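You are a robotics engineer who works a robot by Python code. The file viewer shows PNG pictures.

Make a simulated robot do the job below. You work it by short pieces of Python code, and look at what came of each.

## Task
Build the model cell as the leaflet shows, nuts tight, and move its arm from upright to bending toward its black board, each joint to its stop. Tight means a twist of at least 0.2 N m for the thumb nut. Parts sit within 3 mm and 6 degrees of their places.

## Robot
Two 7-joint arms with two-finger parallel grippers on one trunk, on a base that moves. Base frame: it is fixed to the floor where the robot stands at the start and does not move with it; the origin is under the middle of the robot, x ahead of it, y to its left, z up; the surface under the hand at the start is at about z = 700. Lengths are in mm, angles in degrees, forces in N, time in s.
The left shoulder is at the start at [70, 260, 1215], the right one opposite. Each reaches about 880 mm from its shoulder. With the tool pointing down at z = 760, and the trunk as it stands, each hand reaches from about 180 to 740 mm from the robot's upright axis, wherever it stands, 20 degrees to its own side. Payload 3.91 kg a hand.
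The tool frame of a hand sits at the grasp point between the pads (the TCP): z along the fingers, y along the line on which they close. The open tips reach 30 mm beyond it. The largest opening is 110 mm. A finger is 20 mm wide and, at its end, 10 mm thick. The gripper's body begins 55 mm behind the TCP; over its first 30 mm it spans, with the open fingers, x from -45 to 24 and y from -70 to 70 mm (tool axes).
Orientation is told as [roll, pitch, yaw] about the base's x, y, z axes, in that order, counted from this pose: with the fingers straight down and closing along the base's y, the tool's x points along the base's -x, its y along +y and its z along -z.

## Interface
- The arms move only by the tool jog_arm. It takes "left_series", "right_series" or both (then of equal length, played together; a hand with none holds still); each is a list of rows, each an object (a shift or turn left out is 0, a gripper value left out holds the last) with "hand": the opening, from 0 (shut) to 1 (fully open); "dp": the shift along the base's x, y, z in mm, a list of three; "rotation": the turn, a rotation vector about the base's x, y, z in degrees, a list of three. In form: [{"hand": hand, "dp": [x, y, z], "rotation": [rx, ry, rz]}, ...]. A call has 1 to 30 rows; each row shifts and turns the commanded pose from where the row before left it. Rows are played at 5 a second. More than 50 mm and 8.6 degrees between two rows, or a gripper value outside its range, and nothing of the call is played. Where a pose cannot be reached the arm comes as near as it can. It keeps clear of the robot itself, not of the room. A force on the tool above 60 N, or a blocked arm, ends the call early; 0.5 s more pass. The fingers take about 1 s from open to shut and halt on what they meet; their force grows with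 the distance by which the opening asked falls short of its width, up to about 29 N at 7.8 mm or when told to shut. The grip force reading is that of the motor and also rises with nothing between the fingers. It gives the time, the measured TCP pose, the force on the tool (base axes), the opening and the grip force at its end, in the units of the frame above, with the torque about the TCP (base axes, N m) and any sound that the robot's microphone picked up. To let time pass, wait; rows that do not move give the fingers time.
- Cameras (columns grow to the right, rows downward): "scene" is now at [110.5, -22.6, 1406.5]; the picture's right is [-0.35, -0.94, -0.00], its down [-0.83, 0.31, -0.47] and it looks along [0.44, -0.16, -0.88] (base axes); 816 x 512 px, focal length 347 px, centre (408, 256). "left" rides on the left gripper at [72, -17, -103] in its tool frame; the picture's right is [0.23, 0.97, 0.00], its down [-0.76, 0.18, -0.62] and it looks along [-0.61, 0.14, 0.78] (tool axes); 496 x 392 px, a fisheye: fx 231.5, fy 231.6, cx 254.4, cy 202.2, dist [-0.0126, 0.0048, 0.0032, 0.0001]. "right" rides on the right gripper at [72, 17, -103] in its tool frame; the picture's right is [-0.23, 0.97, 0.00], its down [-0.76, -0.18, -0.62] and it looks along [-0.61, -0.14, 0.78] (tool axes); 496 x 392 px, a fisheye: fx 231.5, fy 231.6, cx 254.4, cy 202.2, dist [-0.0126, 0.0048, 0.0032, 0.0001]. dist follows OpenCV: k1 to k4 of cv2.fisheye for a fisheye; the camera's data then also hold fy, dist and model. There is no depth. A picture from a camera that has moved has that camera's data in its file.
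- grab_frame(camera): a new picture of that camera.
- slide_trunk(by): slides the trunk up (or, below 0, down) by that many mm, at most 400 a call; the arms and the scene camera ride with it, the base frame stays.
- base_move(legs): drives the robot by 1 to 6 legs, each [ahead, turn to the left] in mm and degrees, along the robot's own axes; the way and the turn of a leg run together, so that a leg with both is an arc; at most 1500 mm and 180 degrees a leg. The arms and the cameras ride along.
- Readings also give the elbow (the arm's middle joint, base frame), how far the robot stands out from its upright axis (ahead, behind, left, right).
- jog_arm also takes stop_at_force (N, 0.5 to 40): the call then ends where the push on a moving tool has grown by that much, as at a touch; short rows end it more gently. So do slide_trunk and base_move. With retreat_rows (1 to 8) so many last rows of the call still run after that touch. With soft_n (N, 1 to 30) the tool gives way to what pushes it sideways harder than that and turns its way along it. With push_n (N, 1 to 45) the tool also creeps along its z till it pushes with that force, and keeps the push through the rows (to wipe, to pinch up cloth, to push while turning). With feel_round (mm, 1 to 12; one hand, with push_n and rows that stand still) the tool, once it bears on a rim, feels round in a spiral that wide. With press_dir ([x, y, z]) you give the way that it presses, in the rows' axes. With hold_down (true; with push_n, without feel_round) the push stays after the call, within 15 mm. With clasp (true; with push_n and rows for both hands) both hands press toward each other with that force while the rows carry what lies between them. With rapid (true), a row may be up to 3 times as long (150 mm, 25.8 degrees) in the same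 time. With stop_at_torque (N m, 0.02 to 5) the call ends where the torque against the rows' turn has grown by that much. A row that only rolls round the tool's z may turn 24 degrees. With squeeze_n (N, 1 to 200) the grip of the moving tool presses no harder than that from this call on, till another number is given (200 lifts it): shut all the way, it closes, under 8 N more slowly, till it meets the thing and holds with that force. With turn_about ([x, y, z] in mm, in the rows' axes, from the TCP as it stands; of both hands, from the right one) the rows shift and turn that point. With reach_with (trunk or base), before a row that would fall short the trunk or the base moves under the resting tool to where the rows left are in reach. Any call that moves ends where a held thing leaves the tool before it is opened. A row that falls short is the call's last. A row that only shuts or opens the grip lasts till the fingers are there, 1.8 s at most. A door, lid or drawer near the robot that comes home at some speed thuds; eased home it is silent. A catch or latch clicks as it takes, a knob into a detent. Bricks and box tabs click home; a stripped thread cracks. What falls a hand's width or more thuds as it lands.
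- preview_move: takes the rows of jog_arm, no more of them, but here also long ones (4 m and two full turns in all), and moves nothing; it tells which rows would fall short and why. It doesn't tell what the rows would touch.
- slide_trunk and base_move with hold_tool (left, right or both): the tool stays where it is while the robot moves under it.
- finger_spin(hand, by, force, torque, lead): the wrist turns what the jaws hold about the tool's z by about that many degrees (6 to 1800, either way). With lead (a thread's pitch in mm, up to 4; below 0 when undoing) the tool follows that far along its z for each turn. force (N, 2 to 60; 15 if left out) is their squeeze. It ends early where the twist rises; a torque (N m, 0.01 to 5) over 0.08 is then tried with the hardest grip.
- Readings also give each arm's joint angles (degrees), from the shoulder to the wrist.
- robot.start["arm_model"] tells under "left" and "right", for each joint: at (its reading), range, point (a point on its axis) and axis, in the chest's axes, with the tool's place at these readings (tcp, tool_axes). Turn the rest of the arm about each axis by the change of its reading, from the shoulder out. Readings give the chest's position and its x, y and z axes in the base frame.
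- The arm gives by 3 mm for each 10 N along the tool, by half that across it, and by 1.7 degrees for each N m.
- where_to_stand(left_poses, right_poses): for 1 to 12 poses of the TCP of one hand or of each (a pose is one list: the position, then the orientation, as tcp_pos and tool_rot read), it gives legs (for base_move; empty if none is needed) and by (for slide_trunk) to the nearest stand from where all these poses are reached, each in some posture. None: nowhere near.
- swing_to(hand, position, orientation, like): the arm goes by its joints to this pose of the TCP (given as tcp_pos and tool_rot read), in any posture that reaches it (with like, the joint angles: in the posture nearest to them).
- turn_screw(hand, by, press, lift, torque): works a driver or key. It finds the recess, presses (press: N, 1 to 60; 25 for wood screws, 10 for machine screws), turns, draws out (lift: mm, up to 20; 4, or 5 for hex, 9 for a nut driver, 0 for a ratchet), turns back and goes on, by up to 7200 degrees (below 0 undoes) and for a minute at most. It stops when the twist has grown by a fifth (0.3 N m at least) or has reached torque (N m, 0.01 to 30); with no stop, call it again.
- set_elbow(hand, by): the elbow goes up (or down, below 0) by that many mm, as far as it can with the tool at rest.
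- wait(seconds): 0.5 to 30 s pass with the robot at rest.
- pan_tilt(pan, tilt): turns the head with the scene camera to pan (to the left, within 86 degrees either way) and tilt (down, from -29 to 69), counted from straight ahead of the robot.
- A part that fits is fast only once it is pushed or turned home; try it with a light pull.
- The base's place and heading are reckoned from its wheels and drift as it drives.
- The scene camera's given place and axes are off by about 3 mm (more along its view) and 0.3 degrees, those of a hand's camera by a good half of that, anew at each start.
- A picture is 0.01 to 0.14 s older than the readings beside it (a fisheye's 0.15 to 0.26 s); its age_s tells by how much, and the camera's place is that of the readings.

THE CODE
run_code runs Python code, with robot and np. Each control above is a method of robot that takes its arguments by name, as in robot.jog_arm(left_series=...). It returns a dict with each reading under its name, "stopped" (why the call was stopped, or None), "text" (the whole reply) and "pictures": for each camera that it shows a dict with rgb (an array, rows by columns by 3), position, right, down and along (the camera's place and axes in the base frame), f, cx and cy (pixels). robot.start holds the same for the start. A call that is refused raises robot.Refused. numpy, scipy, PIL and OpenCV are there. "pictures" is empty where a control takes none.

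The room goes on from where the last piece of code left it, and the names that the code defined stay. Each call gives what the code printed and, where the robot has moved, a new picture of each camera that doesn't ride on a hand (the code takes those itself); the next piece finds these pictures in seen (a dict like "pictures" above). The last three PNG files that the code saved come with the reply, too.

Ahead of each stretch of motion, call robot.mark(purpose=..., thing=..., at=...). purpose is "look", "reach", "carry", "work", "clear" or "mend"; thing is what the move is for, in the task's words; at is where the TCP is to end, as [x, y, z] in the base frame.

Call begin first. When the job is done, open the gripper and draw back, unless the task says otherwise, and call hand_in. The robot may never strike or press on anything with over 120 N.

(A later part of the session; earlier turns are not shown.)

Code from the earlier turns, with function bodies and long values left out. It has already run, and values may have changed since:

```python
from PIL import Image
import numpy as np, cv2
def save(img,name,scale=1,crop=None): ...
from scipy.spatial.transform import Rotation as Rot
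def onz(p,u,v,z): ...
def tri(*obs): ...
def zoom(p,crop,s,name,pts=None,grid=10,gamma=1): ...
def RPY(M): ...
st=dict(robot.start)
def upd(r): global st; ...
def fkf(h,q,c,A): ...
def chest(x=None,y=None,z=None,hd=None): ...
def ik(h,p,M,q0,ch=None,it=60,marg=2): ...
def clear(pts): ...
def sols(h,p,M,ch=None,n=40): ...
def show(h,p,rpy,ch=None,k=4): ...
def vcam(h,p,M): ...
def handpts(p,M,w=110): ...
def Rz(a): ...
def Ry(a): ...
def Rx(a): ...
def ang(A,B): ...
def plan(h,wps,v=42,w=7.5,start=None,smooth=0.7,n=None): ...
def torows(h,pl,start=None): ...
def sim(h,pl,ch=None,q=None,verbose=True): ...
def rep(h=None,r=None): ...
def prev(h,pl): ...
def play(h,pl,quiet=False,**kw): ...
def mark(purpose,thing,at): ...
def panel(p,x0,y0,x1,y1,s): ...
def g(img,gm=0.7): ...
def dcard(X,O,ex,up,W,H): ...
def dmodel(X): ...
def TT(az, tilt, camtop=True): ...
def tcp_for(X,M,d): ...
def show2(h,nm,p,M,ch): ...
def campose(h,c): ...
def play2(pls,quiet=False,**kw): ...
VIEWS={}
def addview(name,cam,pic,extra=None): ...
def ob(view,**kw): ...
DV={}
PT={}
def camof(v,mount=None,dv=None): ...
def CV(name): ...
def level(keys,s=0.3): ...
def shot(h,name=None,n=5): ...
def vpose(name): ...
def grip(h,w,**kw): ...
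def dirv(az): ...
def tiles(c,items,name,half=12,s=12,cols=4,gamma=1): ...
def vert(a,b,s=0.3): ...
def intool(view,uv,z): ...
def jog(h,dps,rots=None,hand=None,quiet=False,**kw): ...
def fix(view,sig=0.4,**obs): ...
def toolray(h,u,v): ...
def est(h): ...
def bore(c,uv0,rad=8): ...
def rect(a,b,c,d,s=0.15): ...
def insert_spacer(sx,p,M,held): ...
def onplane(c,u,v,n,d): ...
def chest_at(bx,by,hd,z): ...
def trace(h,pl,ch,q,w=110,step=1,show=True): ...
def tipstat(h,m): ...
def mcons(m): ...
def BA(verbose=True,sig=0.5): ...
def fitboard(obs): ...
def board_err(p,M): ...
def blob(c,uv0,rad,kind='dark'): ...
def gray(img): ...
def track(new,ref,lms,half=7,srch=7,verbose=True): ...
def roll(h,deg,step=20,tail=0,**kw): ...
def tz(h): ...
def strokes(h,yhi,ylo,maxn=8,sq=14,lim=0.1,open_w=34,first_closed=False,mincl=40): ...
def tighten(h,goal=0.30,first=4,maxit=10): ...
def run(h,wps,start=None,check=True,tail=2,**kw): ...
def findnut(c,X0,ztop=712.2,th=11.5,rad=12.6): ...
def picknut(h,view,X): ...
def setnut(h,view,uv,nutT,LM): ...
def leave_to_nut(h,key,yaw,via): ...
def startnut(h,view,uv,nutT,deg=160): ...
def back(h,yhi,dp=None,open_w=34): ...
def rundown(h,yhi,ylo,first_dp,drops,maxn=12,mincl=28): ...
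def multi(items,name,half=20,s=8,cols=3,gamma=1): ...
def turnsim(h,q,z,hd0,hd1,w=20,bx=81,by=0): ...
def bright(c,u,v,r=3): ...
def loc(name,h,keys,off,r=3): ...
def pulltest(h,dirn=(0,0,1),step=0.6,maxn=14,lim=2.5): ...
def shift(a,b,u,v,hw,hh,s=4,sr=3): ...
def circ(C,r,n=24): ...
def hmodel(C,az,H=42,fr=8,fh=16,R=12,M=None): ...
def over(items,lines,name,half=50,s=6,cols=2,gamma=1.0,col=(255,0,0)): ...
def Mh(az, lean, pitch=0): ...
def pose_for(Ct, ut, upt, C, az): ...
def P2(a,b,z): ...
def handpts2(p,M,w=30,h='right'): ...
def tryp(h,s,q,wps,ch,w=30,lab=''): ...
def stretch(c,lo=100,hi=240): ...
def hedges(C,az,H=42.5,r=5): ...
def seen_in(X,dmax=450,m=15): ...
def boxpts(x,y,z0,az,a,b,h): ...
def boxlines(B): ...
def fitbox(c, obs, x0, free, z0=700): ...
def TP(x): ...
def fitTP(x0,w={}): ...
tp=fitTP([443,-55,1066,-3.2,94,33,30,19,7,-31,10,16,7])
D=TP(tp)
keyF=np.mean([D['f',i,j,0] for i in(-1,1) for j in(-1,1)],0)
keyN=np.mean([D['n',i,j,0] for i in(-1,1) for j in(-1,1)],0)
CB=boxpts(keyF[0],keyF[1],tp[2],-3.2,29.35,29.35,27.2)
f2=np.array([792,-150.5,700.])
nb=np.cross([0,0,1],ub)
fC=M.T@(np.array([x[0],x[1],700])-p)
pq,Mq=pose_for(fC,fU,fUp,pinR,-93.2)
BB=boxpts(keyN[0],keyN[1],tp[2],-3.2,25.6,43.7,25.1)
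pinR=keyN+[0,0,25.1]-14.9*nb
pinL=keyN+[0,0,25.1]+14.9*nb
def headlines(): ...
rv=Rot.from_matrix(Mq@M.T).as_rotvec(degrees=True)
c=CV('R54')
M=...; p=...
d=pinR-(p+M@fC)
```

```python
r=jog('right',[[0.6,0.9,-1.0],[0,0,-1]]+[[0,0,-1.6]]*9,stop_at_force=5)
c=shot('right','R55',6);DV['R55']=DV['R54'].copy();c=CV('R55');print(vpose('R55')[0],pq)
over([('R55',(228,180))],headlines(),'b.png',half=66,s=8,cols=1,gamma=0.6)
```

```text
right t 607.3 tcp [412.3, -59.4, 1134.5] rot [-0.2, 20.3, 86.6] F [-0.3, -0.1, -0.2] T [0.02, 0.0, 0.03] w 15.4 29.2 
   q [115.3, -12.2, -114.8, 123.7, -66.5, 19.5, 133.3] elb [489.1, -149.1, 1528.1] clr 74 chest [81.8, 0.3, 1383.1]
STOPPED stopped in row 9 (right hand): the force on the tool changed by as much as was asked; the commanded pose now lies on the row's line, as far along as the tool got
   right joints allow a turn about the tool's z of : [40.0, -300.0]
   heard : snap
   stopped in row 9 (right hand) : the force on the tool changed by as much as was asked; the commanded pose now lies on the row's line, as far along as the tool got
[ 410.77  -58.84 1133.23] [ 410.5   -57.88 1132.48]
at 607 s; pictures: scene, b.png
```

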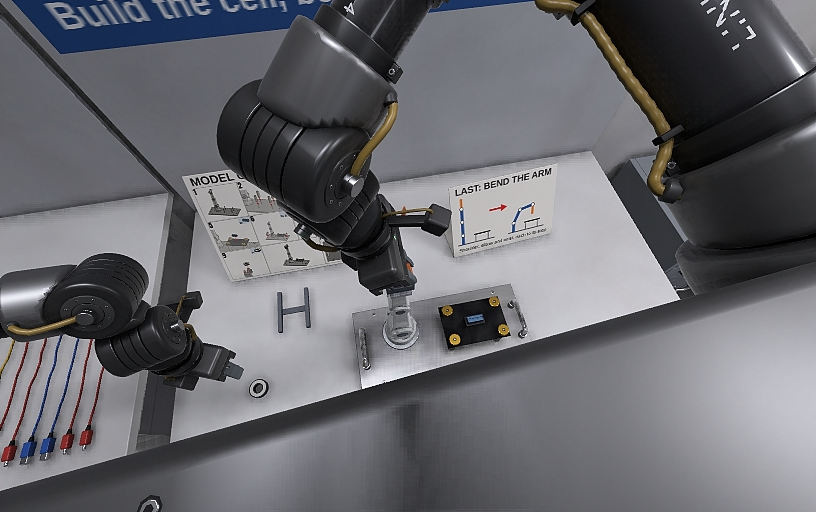

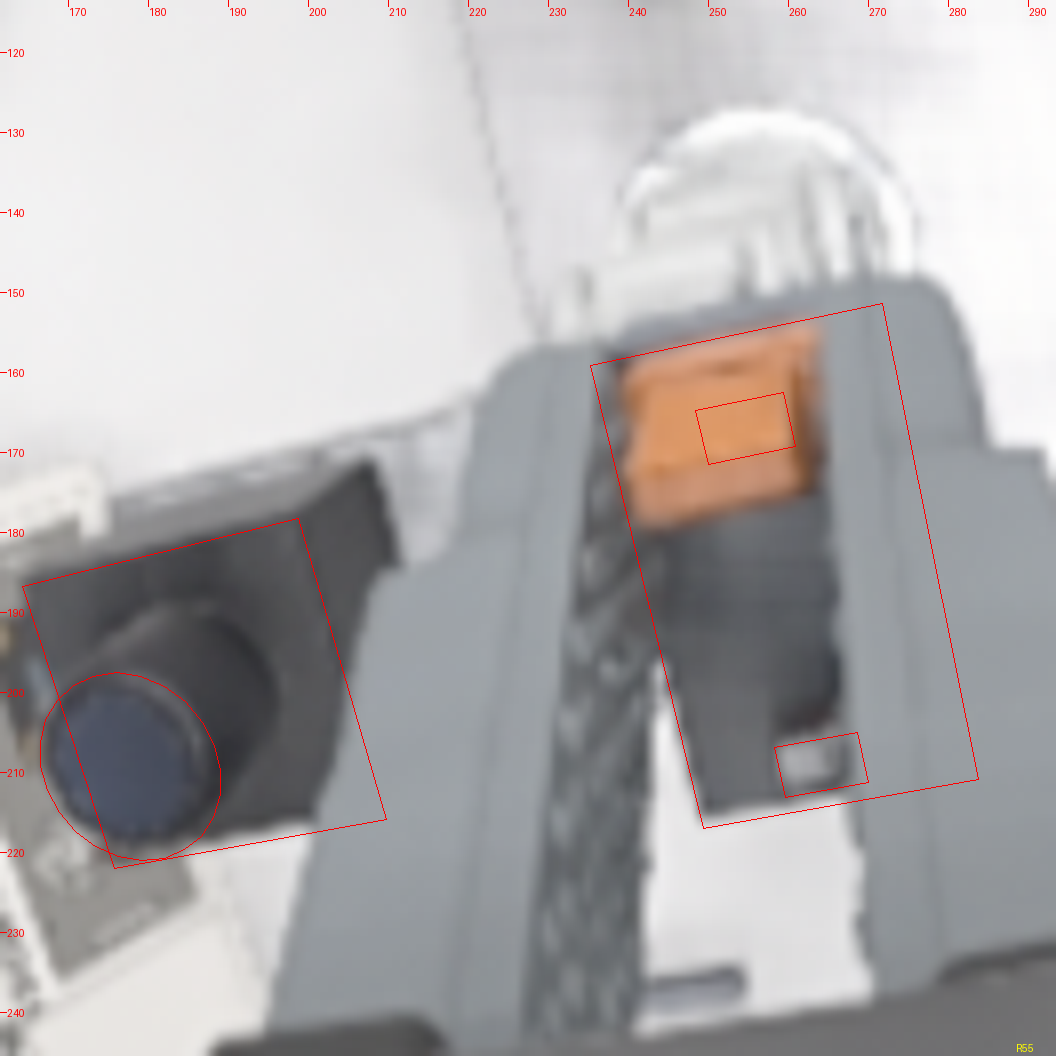

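```python
r=jog('right',[[0,0,1.0],[0,0,0],[0,0,0],[0,0,0]])
```

```text
right t 608.2 tcp [412.3, -59.2, 1134.5] rot [-0.2, 20.3, 86.5] F [2.2, -0.7, -2.8] T [0.03, -0.03, 0.02] w 15.4 28.9 
   q [115.3, -12.3, -114.8, 123.9, -66.5, 19.5, 133.6] elb [489.9, -146.1, 1528.5] clr 74 chest [82.5, 0.3, 1383.1]
   left_mean force : [0.1, -0.41, 0.2]
   right_mean force : [1.99, -0.68, -2.4]
   right joints allow a turn about the tool's z of : [40.0, -300.0]
at 608 s; pictures: scene
```

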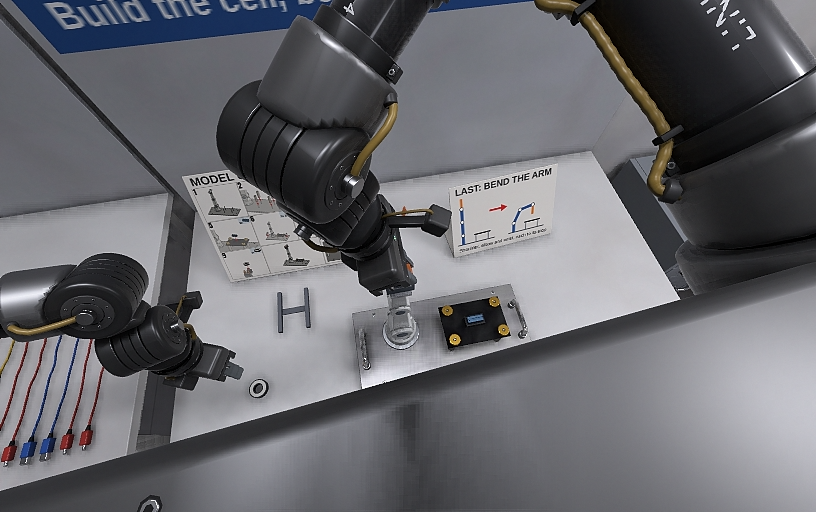

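```python
print(vpose('R15')[0],RPY(vpose('R15')[1]),RPY(vpose('R13')[1]))
xf2=fitbox(CV('R13'),{(1,-1,1):(282.8,121.8),(-1,1,1):(261.3,131.5),(-1,-1,0):(274.5,143.7),(-1,1,0):(263,137),(1,-1,0):(284,130)},[792,-150.5,-32,15.4,11.7,12],[0,1,2])
seeds=[np.array(s,float) for s in([60,10,-110,40,-30,10,-30],[75,30,-100,50,-40,-10,-40],[50,5,-90,35,-40,0,-20],[70,20,-120,45,-20,0,-60])]
def best(h,p,M,ch,seeds):
    out=[]
    for s in seeds:
        s=s.copy()
        for q7 in (-100,0,100):
            s[6]=q7;q,e,pts=ik(h,p,M,s,ch,it=120);out.append((round(e,1),-clear(pts),q,pts))
    out.sort(key=lambda o:(o[0]>0.5 and o[0],o[1]));return out[0]
HEADTOP=1130
for hd,ztr in ((0,1150),(0,1200),(10,1200),(15,1200),(15,1250),(20,1250),(25,1250),(25,1300),(30,1300),(35,1340)):
    ch=chest_at(82,0,hd,ztr);row=''
    for az,pit in ((58,0),(58,10),(-32,12)):
        Mf=Mh(az,0,pit);pf=tcp_for(f2+[0,0,5],Mf,30);o=best('right',pf,Mf,ch,seeds)
        row+=' | %d/%d e%.0f clr%.0f hand%.0f q4 %.0f'%(az,pit,o[0],-o[1],dmodel(handpts2(pf,Mf,30)).min(),o[2][3])
    print(hd,ztr,row)
```

```text
[ 790.94 -101.32  729.71] [  -0.01   38.02 -146.1 ] [  -0.01   45.12 -170.3 ]
box [ 794.79 -149.67  -32.12   15.4    11.7    12.  ] res [ 0.6  1.  -0.5  0.1  0.2 -0.2 -0.3  0.1  0.  -1.2]
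0 1150  | 58/0 e0 clr34 hand45 q4 9 | 58/10 e0 clr53 hand61 q4 34 | -32/12 e0 clr21 hand30 q4 4
0 1200  | 58/0 e14 clr45 hand45 q4 21 | 58/10 e0 clr8 hand61 q4 7 | -32/12 e0 clr21 hand30 q4 6
10 1200  | 58/0 e0 clr26 hand45 q4 29 | 58/10 e0 clr53 hand61 q4 51 | -32/12 e0 clr21 hand30 q4 39
15 1200  | 58/0 e0 clr33 hand45 q4 25 | 58/10 e0 clr53 hand61 q4 60 | -32/12 e0 clr21 hand30 q4 46
15 1250  | 58/0 e0 clr29 hand45 q4 31 | 58/10 e0 clr53 hand61 q4 49 | -32/12 e0 clr21 hand30 q4 40
20 1250  | 58/0 e0 clr34 hand45 q4 27 | 58/10 e0 clr53 hand61 q4 58 | -32/12 e0 clr21 hand30 q4 48
25 1250  | 58/0 e0 clr42 hand45 q4 43 | 58/10 e0 clr53 hand61 q4 64 | -32/12 e0 clr21 hand30 q4 61
25 1300  | 58/0 e0 clr34 hand45 q4 42 | 58/10 e0 clr53 hand61 q4 53 | -32/12 e0 clr21 hand30 q4 45
30 1300  | 58/0 e0 clr39 hand45 q4 39 | 58/10 e0 clr53 hand61 q4 60 | -32/12 e0 clr21 hand30 q4 53
35 1340  | 58/0 e0 clr37 hand45 q4 47 | 58/10 e0 clr53 hand61 q4 55 | -32/12 e0 clr21 hand30 q4 54
at 608 s; pictures: none, as the robot has not moved
```

```python
ims=[Image.fromarray(CV(v)['rgb']).resize((744,588)) for v in ('R13','R14','R54')]
c=shot('left','L48',8);ims.append(Image.fromarray(c['rgb']).resize((744,588)))
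Image.fromarray(np.vstack([np.hstack(ims[:2]),np.hstack(ims[2:])])).save('a.png')
print(vpose('L48')[0],RPY(vpose('L48')[1]),st['left_joint angles'])
multi([(v,[388,304,706]) for v in ['L48','L29','L45','L15']],'b.png',half=32,s=8,cols=2,gamma=0.7)
```

```text
[395.15 290.08 936.68] [ -0.15  -0.24 155.31] [68.2, 46.1, -108.0, 128.4, -71.9, -32.5, -36.2]
at 608 s; pictures: a.png, b.png
```

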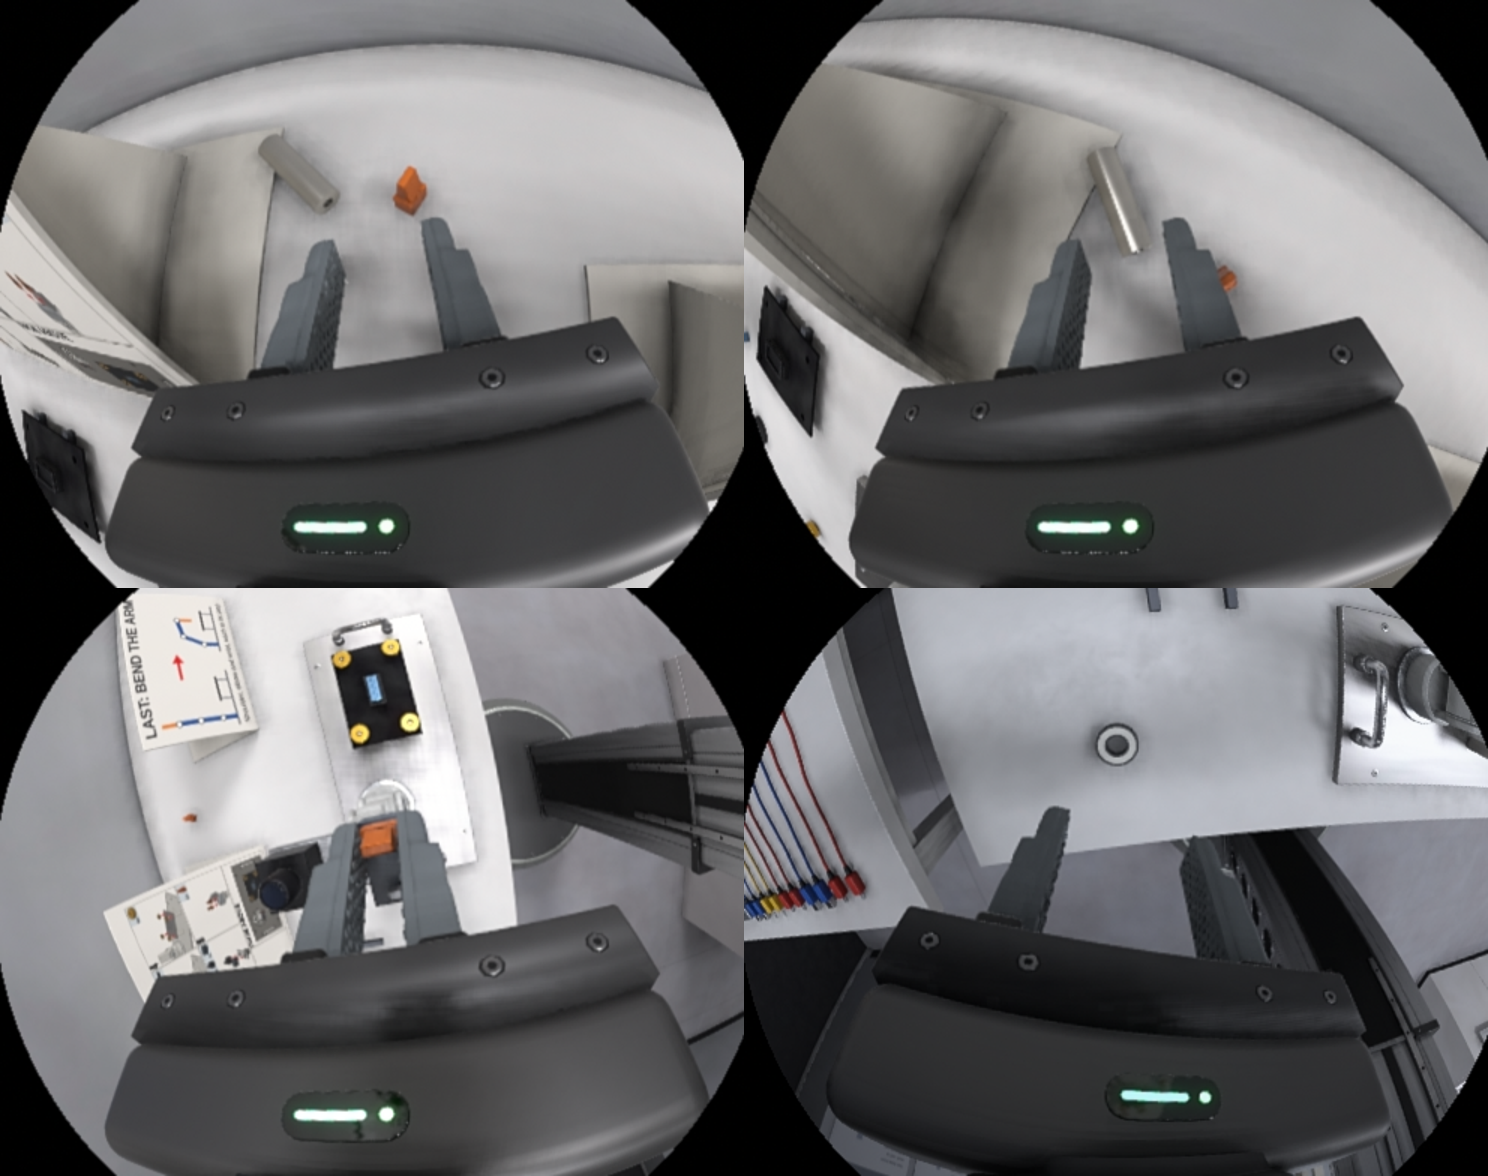

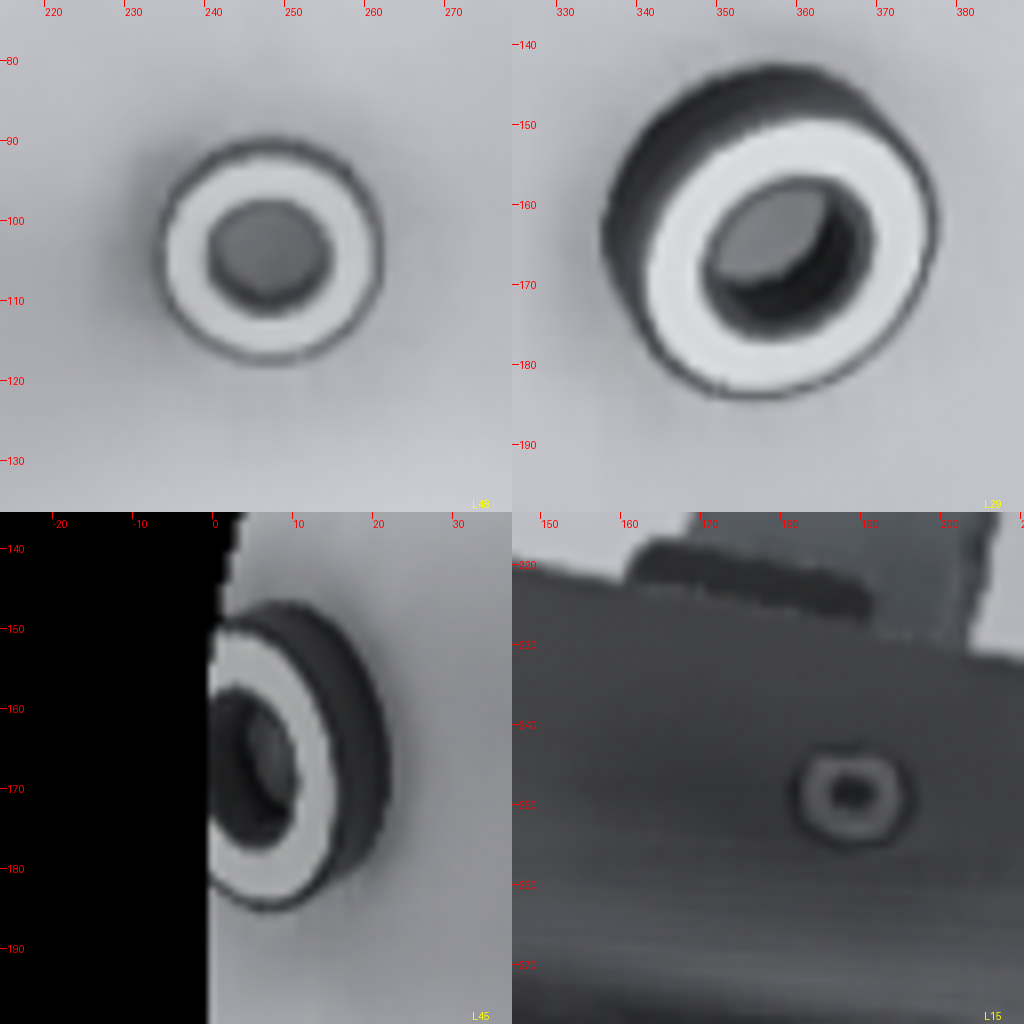

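```python
ringc=onz(CV('L48'),248.2,104.8,712);print(ringc,onz(CV('L29'),359,166.7,712),tri((CV('L48'),248.2,104.8),(CV('L29'),359,166.7)))
f2=np.array([793.5,-150,700.])
qr=np.array(st['right_joint angles']);sr=est('right');ch=chest()
Mf=Mh(58,0,12);pf=tcp_for(f2+[0,0,5.5],Mf,30)
for W1 in ([745,-172,1100],[720,-175,1110]):
  s1,q1=tryp('right',sr,qr,[(sr[0]+[0,8,48],None),([520,-130,1180],Mh(-50,0,8)),([650,-175,1150],Mh(20,0,8)),(W1,Mf)],ch,lab='out')
  cl=[]
  for z in np.linspace(1383,1165,12):
    c_,A_=chest_at(82,0,0.8,z);pts,Rt,ax=fkf('right',q1,c_,A_);cl.append((clear(pts),dmodel(handpts2(pts[7],Rt,30)).min()))
  print('trunk',np.min(cl,0).round(),pts[7].round(),pts[3].round())
  ch2=chest_at(82,0,0.8,1165)
  s2,q2=tryp('right',(pts[7],Rt),q1,[(tcp_for(f2+[0,0,5.5],Mf,110),Mf),(tcp_for(f2+[0,0,5.5],Mf,72),Mf),(pf,Mf)],ch2,lab='pick')
  s3,q3=tryp('right',s2,q2,[(pf+[-5,-8,50],None),(pts[7],None)],ch2,lab='lift')
  Mq=Mh(-93.2,0,12);pq2=tcp_for(pinL+[0,0,5.5],Mq,30)
  tryp('right',(s3[0]+[0,0,218],s3[1]),q3,[([650,-175,1160],Mh(20,0,10)),([500,-100,1195],Mh(-70,0,12)),(pq2+[8,0,50],Mq),(pq2,Mq)],ch,lab='place')
ql=np.array(st['left_joint angles']);sl=est('left')
for az in (-25,-50,-93):
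    Ml=Mh(az,0,0)
    s1,q1=tryp('left',(np.array([388,304,960.]),Mh(-25,0,0)),ql,[([440,100,1170],Ml),(keyF+[0,20,115],Ml),(keyF+[0,0,60],Ml)],ch,lab='ring %d'%az)
```

```text
[389.85 301.32 712.  ] [391.4  301.44 712.  ] (array([389.12, 301.62, 709.06]), [0.05, 0.06])
out clr 77 0 err 0.0 q [ 108.   13. -140.   74.  -36.   26.  -77.] elb [ 520. -321. 1473.]
trunk [70. 45.] [ 744. -173.  882.] [ 519. -322. 1255.]
pick clr 47 42 err 0.1 q [  84.    1. -145.   37.  -30.   36.  -84.] elb [ 529. -244. 1097.]
lift clr 48 41 err 0.0 q [ 107.   14. -137.   74.  -39.   25.  -80.] elb [ 519. -327. 1249.]
place clr 68 0 err 0.0 q [ 111.   -9. -109.  124.  -69.   14.  133.] elb [ 505. -167. 1504.]
out clr 77 0 err 0.0 q [ 110.   16. -139.   82.  -37.   22.  -76.] elb [ 512. -340. 1489.]
trunk [73. 44.] [ 719. -176.  892.] [ 511. -341. 1271.]
pick clr 47 34 err 0.1 q [  84.    1. -145.   37.  -30.   36.  -84.] elb [ 529. -244. 1097.]
lift clr 43 34 err 0.0 q [ 109.   17. -136.   82.  -40.   21.  -77.] elb [ 511. -346. 1265.]
place clr 68 0 err 0.0 q [ 111.   -9. -109.  124.  -69.   14.  133.] elb [ 504. -166. 1506.]
ring -25 clr 67 0 err 0.0 q [100. -10. -98. 104. -79.   7.  -2.] elb [ 513.  171. 1440.]
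ring -50 clr 67 0 err 0.0 q [100. -10. -98. 104. -79.   7. -27.] elb [ 513.  172. 1440.]
ring -93 clr 67 0 err 0.0 q [ 99. -10. -97. 103. -79.   7. -70.] elb [ 513.  172. 1438.]
at 608 s; pictures: none, as the robot has not moved
```

```python
def run2(wl,wr,tail=0,v=45,w=8,**kw):
    S={};R={}
    for h,wps in (('left',wl),('right',wr)):
        s=est(h);pl=plan(h,wps,start=s,v=v,w=w);sim(h,pl);R[h]=torows(h,pl,s)
        idx=np.unique(np.linspace(0,len(pl)-1,min(30,len(pl))).round().astype(int))
        t=robot.preview_move(**{h+'_series':torows(h,[pl[i] for i in idx],s)})['text']
        if t!='every row is in reach':print('NOT RUN',h,t);return None
    n=max(len(R['left']),len(R['right']))+tail
    for h in R:R[h]=R[h]+[{}]*(n-len(R[h]))
    for part in np.array_split(np.arange(n),int(np.ceil(n/30))):
        r=upd(robot.jog_arm(left_series=[R['left'][i] for i in part],right_series=[R['right'][i] for i in part],**kw))
        if r['stopped']:break
    rep(None,r);return r
mark('clear','orange finger',[412,-50,1185])
r=jog('right',[[-0.3,0,-0.7],[0,0,0],[0,0,0]],hand=[None,23,28],quiet=True)
c=shot('right','R56',6)
mark('reach','orange finger',pf)
p,M=est('right');ring=np.array([389.6,301.5,700])
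r=run2([(ring+[0,0,292],Mh(-25,0,0),62,14)],[(p+[0,8,50],None,30,25),([520,-130,1185],Mh(-50,0,8),34),([650,-175,1150],Mh(20,0,8),38),([742,-172,1102],Mf,38)])
if r is not None and not r['stopped']:
    q1=np.array(st['right_joint angles']);cl=[]
    for z in np.linspace(st['chest position'][2],1165,12):
        c_,A_=chest_at(82,0,0.8,z);pts,Rt,ax=fkf('right',q1,c_,A_);cl.append((clear(pts),dmodel(handpts2(pts[7],Rt,38)).min()))
    print('trunk',np.min(cl,0).round(),pts[7].round(),pts[3].round())
zoom(CV('R56'),(160,130,300,240),8,'a.png',gamma=0.6)
```

```text
sim 6 rows; arm clr 275 hand clr 246 err 0.1 [  76.   48. -107.  138.  -78.  -26.  -28.] [ 407.  530. 1309.]
sim 23 rows; arm clr 73 hand clr 0 err 0.0 [ 108.   14. -140.   75.  -36.   26.  -77.] [ 518. -323. 1475.]
left t 614.5 tcp [388.0, 303.2, 991.4] rot [-0.1, 0.1, 154.7] F [0.8, -0.1, 0.4] T [-0.01, -0.01, 0.01] w 61.6 0.1 
   q [80.9, 47.5, -115.4, 137.5, -71.7, -27.7, -29.1] elb [416.7, 525.9, 1328.7] clr 290 chest [82.3, -0.6, 1386.5]
right t 614.5 tcp [743.1, -171.6, 1102.8] rot [0.3, 12.2, -121.9] F [-0.2, 0.0, -1.0] T [0.02, 0.04, 0.0] w 37.5 0.0 
   q [102.5, 17.3, -125.9, 72.4, -49.4, 20.1, -86.3] elb [518.9, -342.7, 1447.4] clr 231 chest [82.3, -0.6, 1386.5]
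   left joints allow a turn about the tool's z of : [140.0, -200.0]
   right joints allow a turn about the tool's z of : [280.0, -100.0]
trunk [69. 45.] [ 742. -172.  881.] [ 521. -342. 1227.]
at 615 s; pictures: scene, a.png
```

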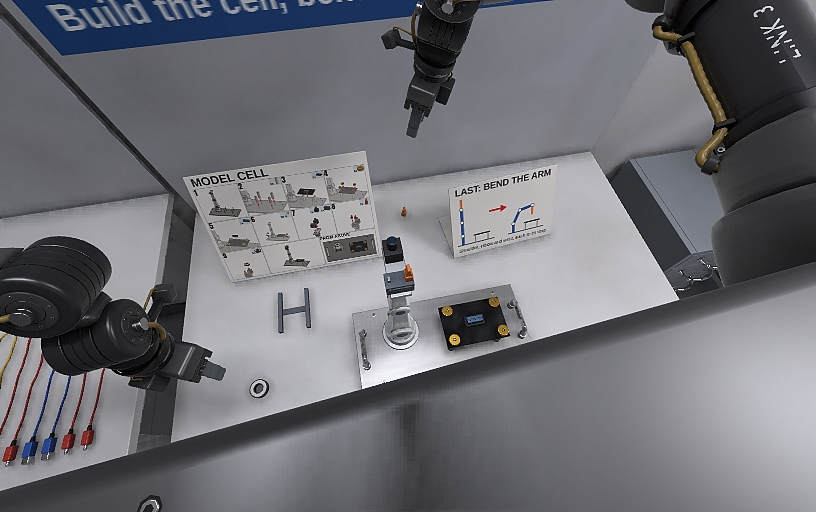

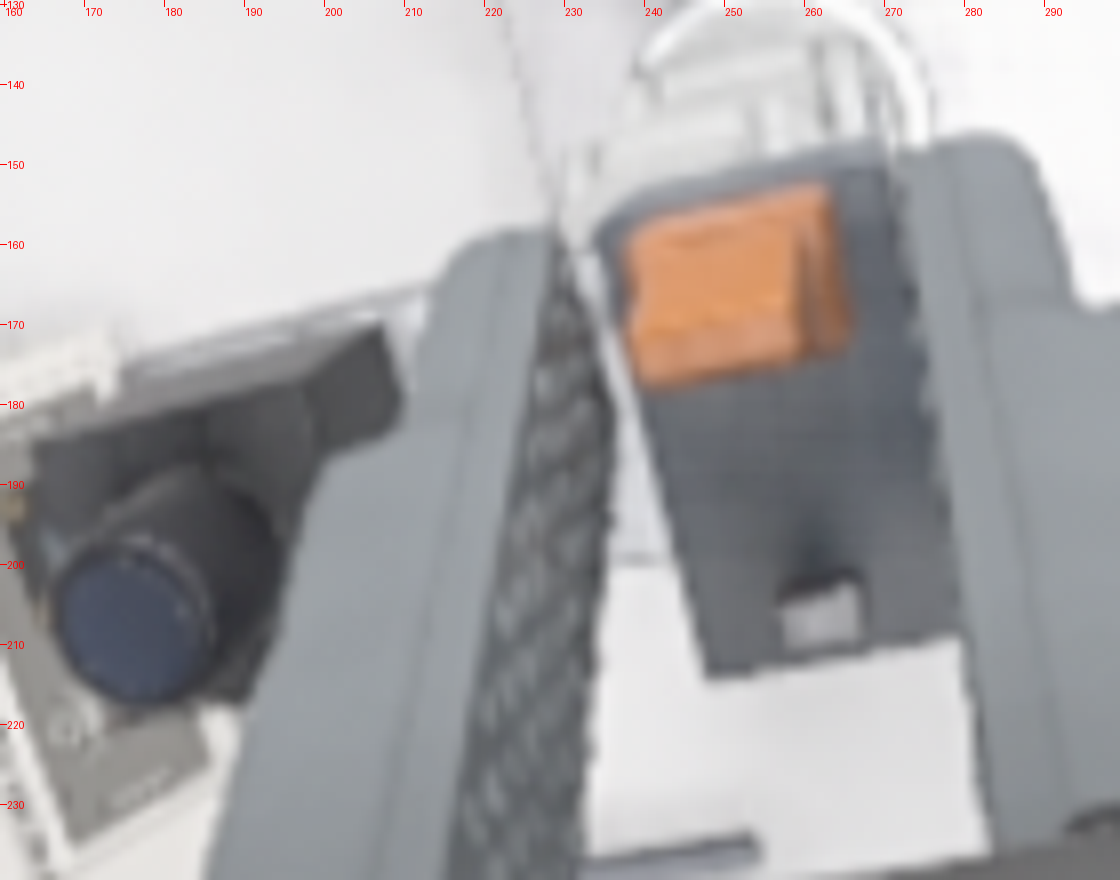

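```python
r=upd(robot.slide_trunk(by=-220));rep(None,r)
c=shot('right','R57',6);save(c['rgb'],'b.png',2)
over([('R57',f2+[0,0,15])],boxlines(boxpts(f2[0],f2[1],700,58,11.7,15.4,12)),'a.png',half=25,s=18,cols=1,gamma=0.8)
s=est('right');pl=plan('right',[(tcp_for(f2+[0,0,5.5],Mf,100),Mf),(tcp_for(f2+[0,0,5.5],Mf,72),Mf),(pf,Mf)],start=s)
print(robot.preview_move(right_series=torows('right',pl,s))['text']);sim('right',pl)
```

```text
left t 618.0 tcp [388.6, 302.3, 773.1] rot [-0.1, 0.2, 154.7] F [0.0, 0.0, -0.1] T [0.01, 0.04, -0.01] w 61.6 0.0 
   q [82.1, 47.5, -115.6, 138.5, -72.1, -26.9, -28.2] elb [417.8, 526.0, 1109.8] clr 281 chest [81.5, 0.1, 1163.3]
right t 618.0 tcp [741.7, -171.9, 883.3] rot [0.3, 12.2, -121.9] F [0.5, -0.1, -0.3] T [-0.02, 0.01, 0.01] w 37.5 0.0 
   q [103.4, 17.1, -126.8, 72.8, -48.9, 20.9, -85.7] elb [517.2, -339.8, 1228.2] clr 73 chest [81.5, 0.1, 1163.3]
every row is in reach
sim 6 rows; arm clr 47 hand clr 31 err 0.0 [  82.    1. -137.   32.  -39.   34.  -94.] [ 527. -240. 1086.]
at 618 s; pictures: scene, b.png, a.png
```

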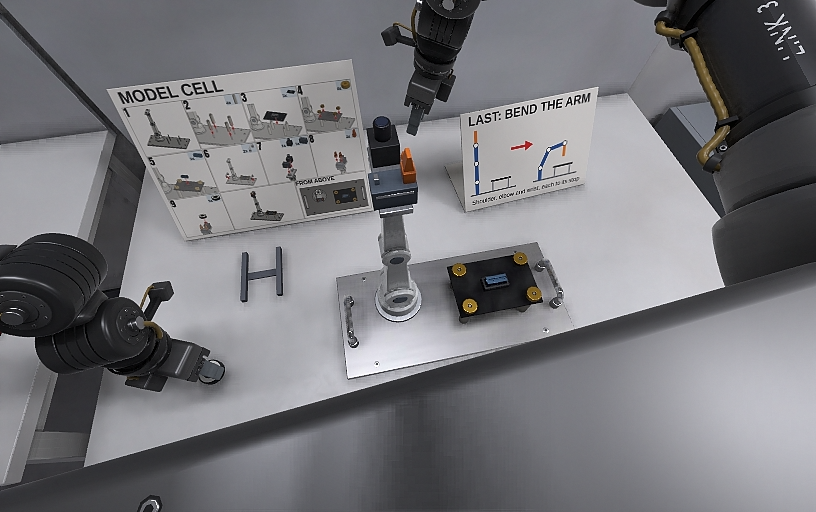

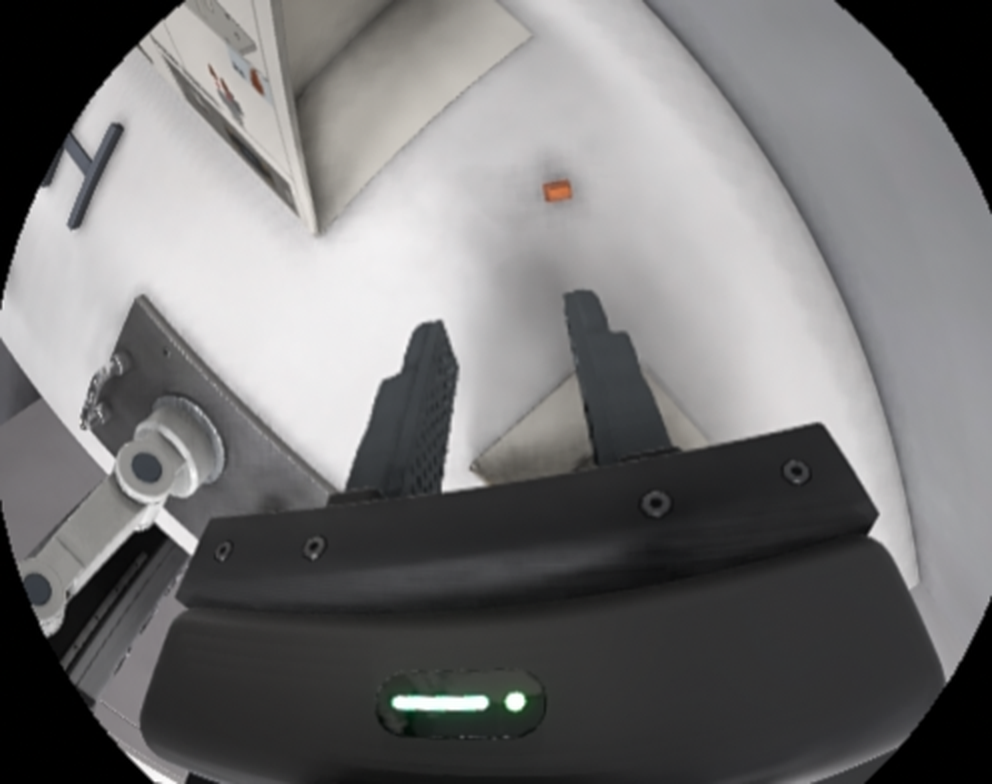

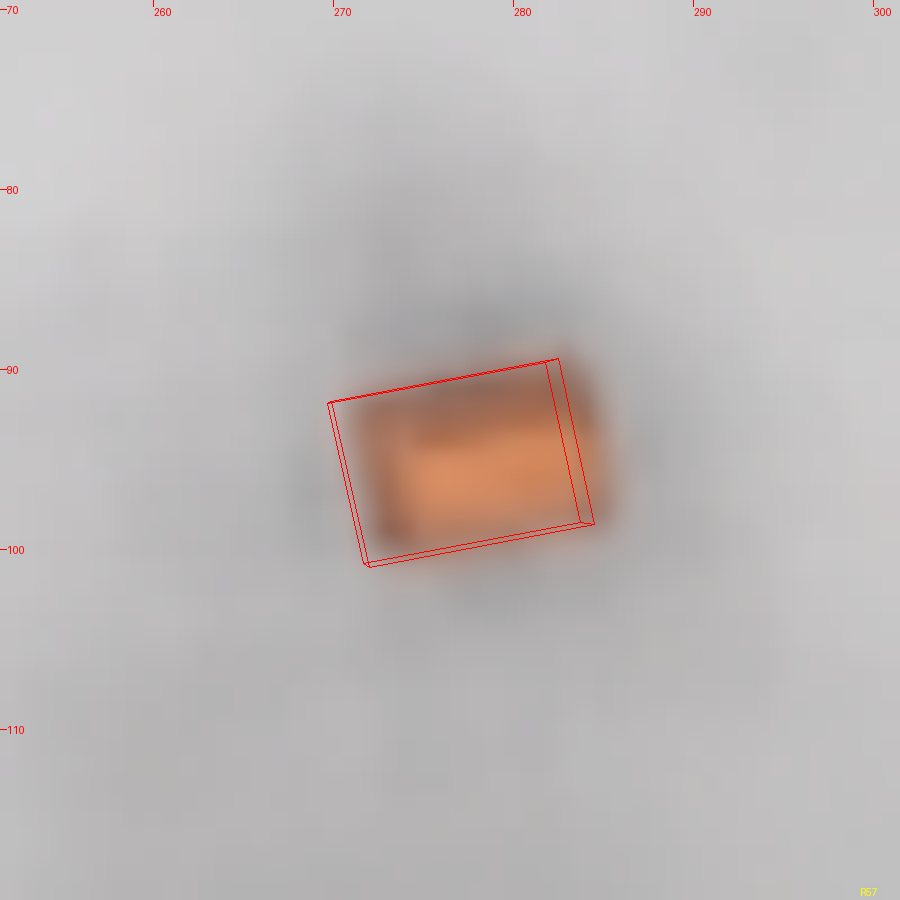

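```python
f2=f2+np.r_[dirv(-32)[:2],0]*1.5
r=run('right',[(tcp_for(f2+[0,0,5.5],Mf,110)+[-3,0,0],Mf,36),(tcp_for(f2+[0,0,5.5],Mf,72),Mf,36,20)],v=32)
c=shot('right','R58',8)
over([('R58',f2+[0,0,15])],boxlines(boxpts(f2[0],f2[1],700,58,11.7,15.4,12)),'a.png',half=25,s=20,cols=1,gamma=0.8)
c=shot('left','L49',8)
over([('L49',ring+[0,0,8])],[circ(ring+[0,0,z],r_) for z,r_ in((0,19.5),(11.5,19.5),(11.5,10))],'b.png',half=40,s=12,cols=1,gamma=0.8)
```

```text
sim 7 rows; arm clr 49 hand clr 30 err 0.0 [  88.    6. -133.   44.  -42.   30.  -93.] [ 533. -270. 1130.]
right t 620.0 tcp [787.3, -163.5, 776.2] rot [0.1, 12.1, -121.8] F [0.5, 0.3, -0.8] T [-0.03, 0.04, 0.0] w 36.0 0.0 
   q [85.7, 6.0, -126.3, 40.0, -48.0, 26.7, -100.0] elb [532.5, -268.6, 1120.0] clr 53 chest [82.1, -0.3, 1166.7]
   left_mean force : [-0.22, -0.23, 0.21]
   right_mean force : [-0.39, 0.21, -0.21]
   right joints allow a turn about the tool's z of : [300.0, -90.0]
at 620 s; pictures: scene, a.png, b.png
```

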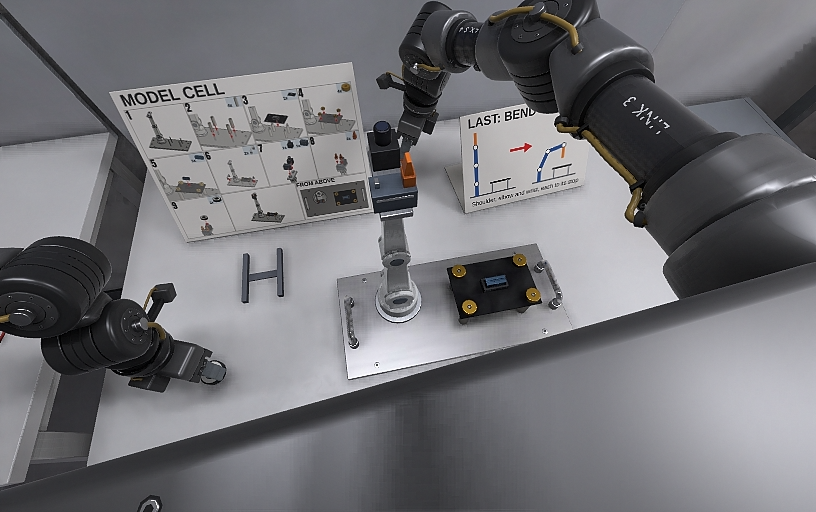

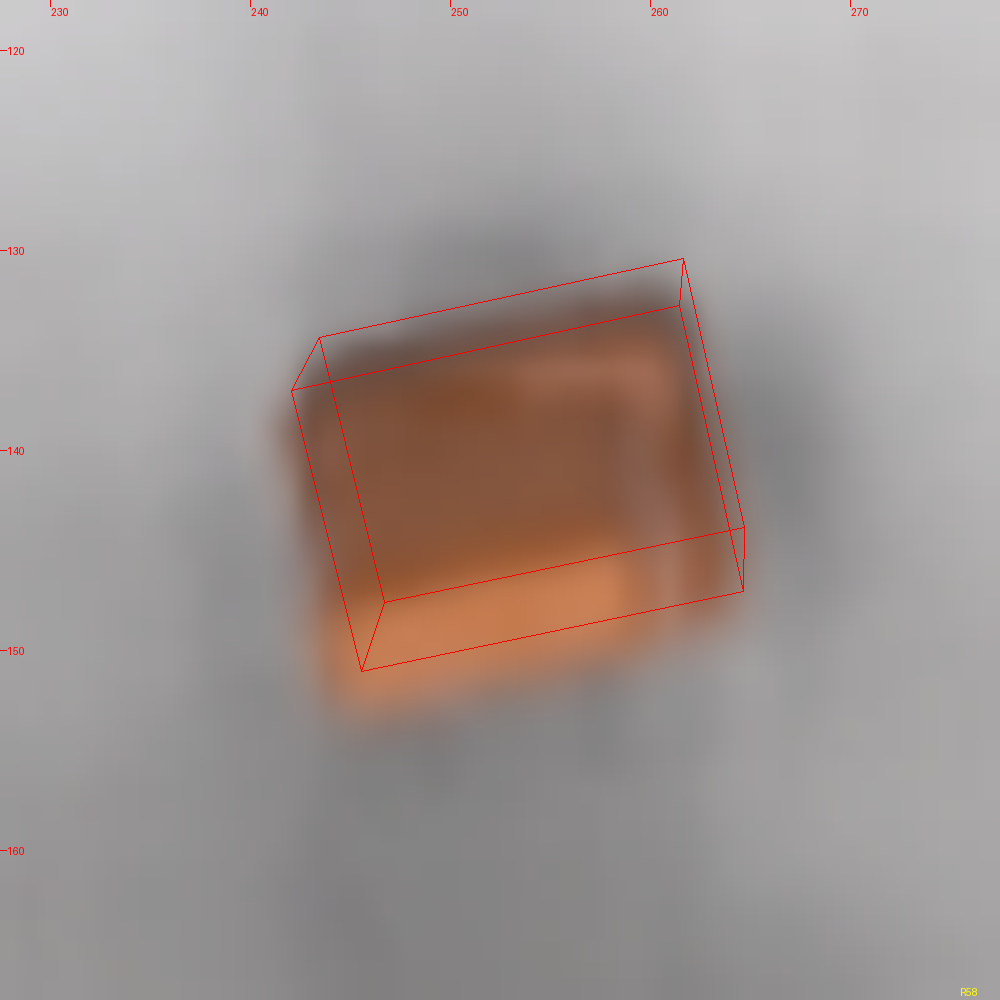

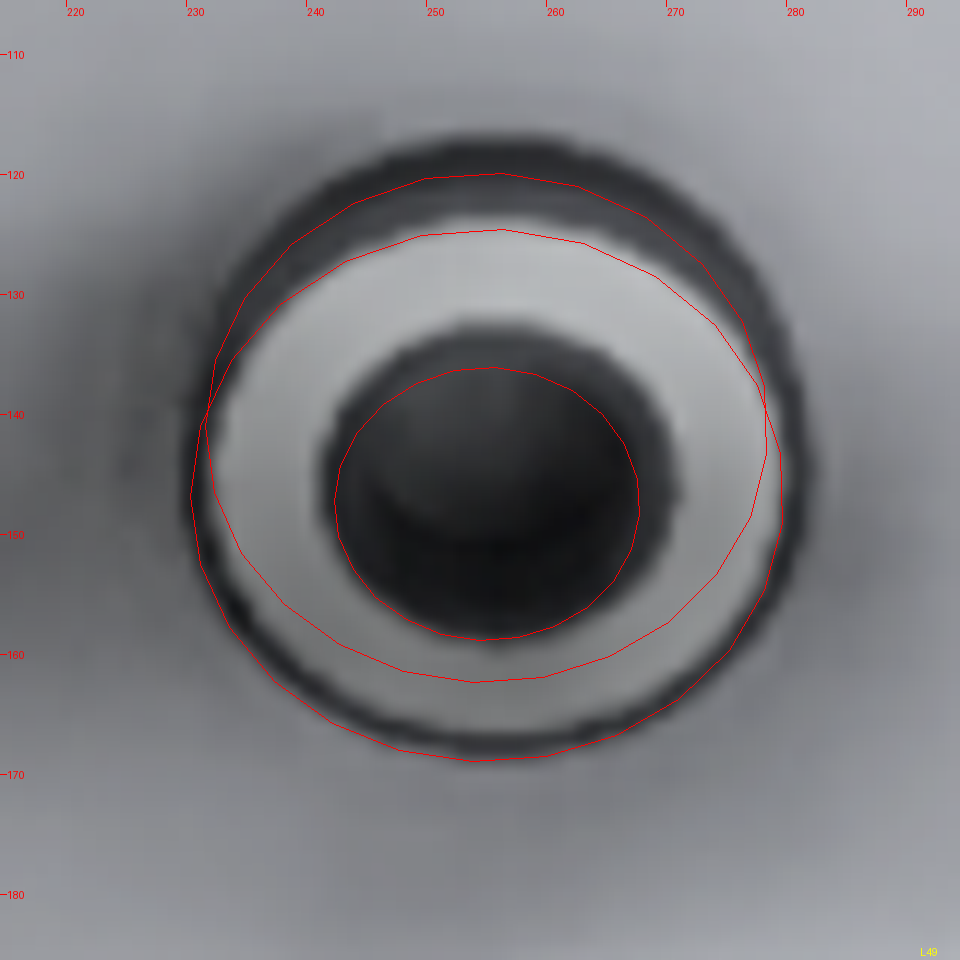

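```python
xf2=fitbox(CV('R58'),{(1,1,1):(241.2,138.3),(1,-1,0):(261.3,131.7),(-1,-1,1):(264.3,148.5),(1,1,0):(242.8,135.6)},[f2[0],f2[1],58,11.7,15.4,12],[0,1,2])
p,M=vpose('R58');f2=np.array([xf2[0],xf2[1],700])
Mf=Mh(xf2[2],0,12);pf=tcp_for(f2+[0,0,5.2],Mf,30)
d=pf-p;rv=Rot.from_matrix(Mf@M.T).as_rotvec(degrees=True);print(d,rv)
ax=Mf[:,2]*(d@Mf[:,2]);lat=d-ax
def mk(dps,rots,hand): return [{'dp':[float(x) for x in a],'rotation':[float(x) for x in b],'hand':h_/110} for a,b,h_ in zip(dps,rots,hand)]
z3=np.zeros(3)
RR=mk([ax*.3+lat*.6,ax*.35+lat*.4,ax*.25,ax*.1,z3,z3],[rv*.6,rv*.4,z3,z3,z3,z3],[35,32,29,26,25,25])
pl_,Ml=vpose('L49');ring=onz(CV('L49'),256,145.6,712)*[1,1,0]+[0,0,700];dl=ring+[0,0,33.3]-pl_;print(dl)
rl=Rot.from_matrix(Mh(-25.3,0,0)@Ml.T).as_rotvec(degrees=True)
LL=mk([dl*[.6,.6,.3],dl*[.4,.4,.35],dl*[0,0,.25],dl*[0,0,.1],z3,z3],[rl*.6,rl*.4,z3,z3,z3,z3],[60,57,54,51,50,50])
mark('reach','orange finger and ring light',pf)
r=upd(robot.jog_arm(left_series=LL,right_series=RR));rep(None,r)
c=shot('right','R59',8)
over([('R59',f2+[0,0,15])],boxlines(boxpts(xf2[0],xf2[1],700,*xf2[2:])),'a.png',half=30,s=17,cols=1,gamma=0.7)
c=shot('left','L50',8)
over([('L50',ring+[0,0,8])],[circ(ring+[0,0,z],r_) for z,r_ in((0,20.5),(12,20.5),(12,11.5))],'b.png',half=50,s=10,cols=1,gamma=0.8)
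```

```text
box [ 793.67 -151.23   57.94   11.7    15.4    12.  ] res [ 0.3  0.  -0.2 -0.  -0.2 -0.1  0.1  0. ]
[  3.54   6.64 -41.06] [ 0.01  0.11 -0.28]
[  2.08  -1.04 -39.02]
left t 621.8 tcp [390.3, 301.2, 731.9] rot [0.1, -0.1, 154.7] F [-0.1, 0.1, -0.5] T [-0.01, -0.01, -0.03] w 50.6 0.1 
   q [74.7, 47.1, -115.4, 131.0, -67.6, -31.3, -36.2] elb [408.7, 525.8, 1081.9] clr 279 chest [82.2, -0.2, 1166.7]
right t 621.8 tcp [791.7, -157.3, 734.0] rot [-0.4, 11.9, -122.2] F [0.7, 0.6, -0.3] T [0.0, 0.01, 0.01] w 25.5 0.1 
   q [79.2, -0.2, -133.1, 25.7, -43.6, 34.7, -99.7] elb [522.7, -233.6, 1074.9] clr 48 chest [82.2, -0.2, 1166.7]
   left_mean force : [0.25, -0.3, -0.07]
   right_mean force : [0.4, -0.26, 0.44]
   left joints allow a turn about the tool's z of : [130.0, -200.0]
   right joints allow a turn about the tool's z of : [280.0, -90.0]
at 622 s; pictures: scene, a.png, b.png
```

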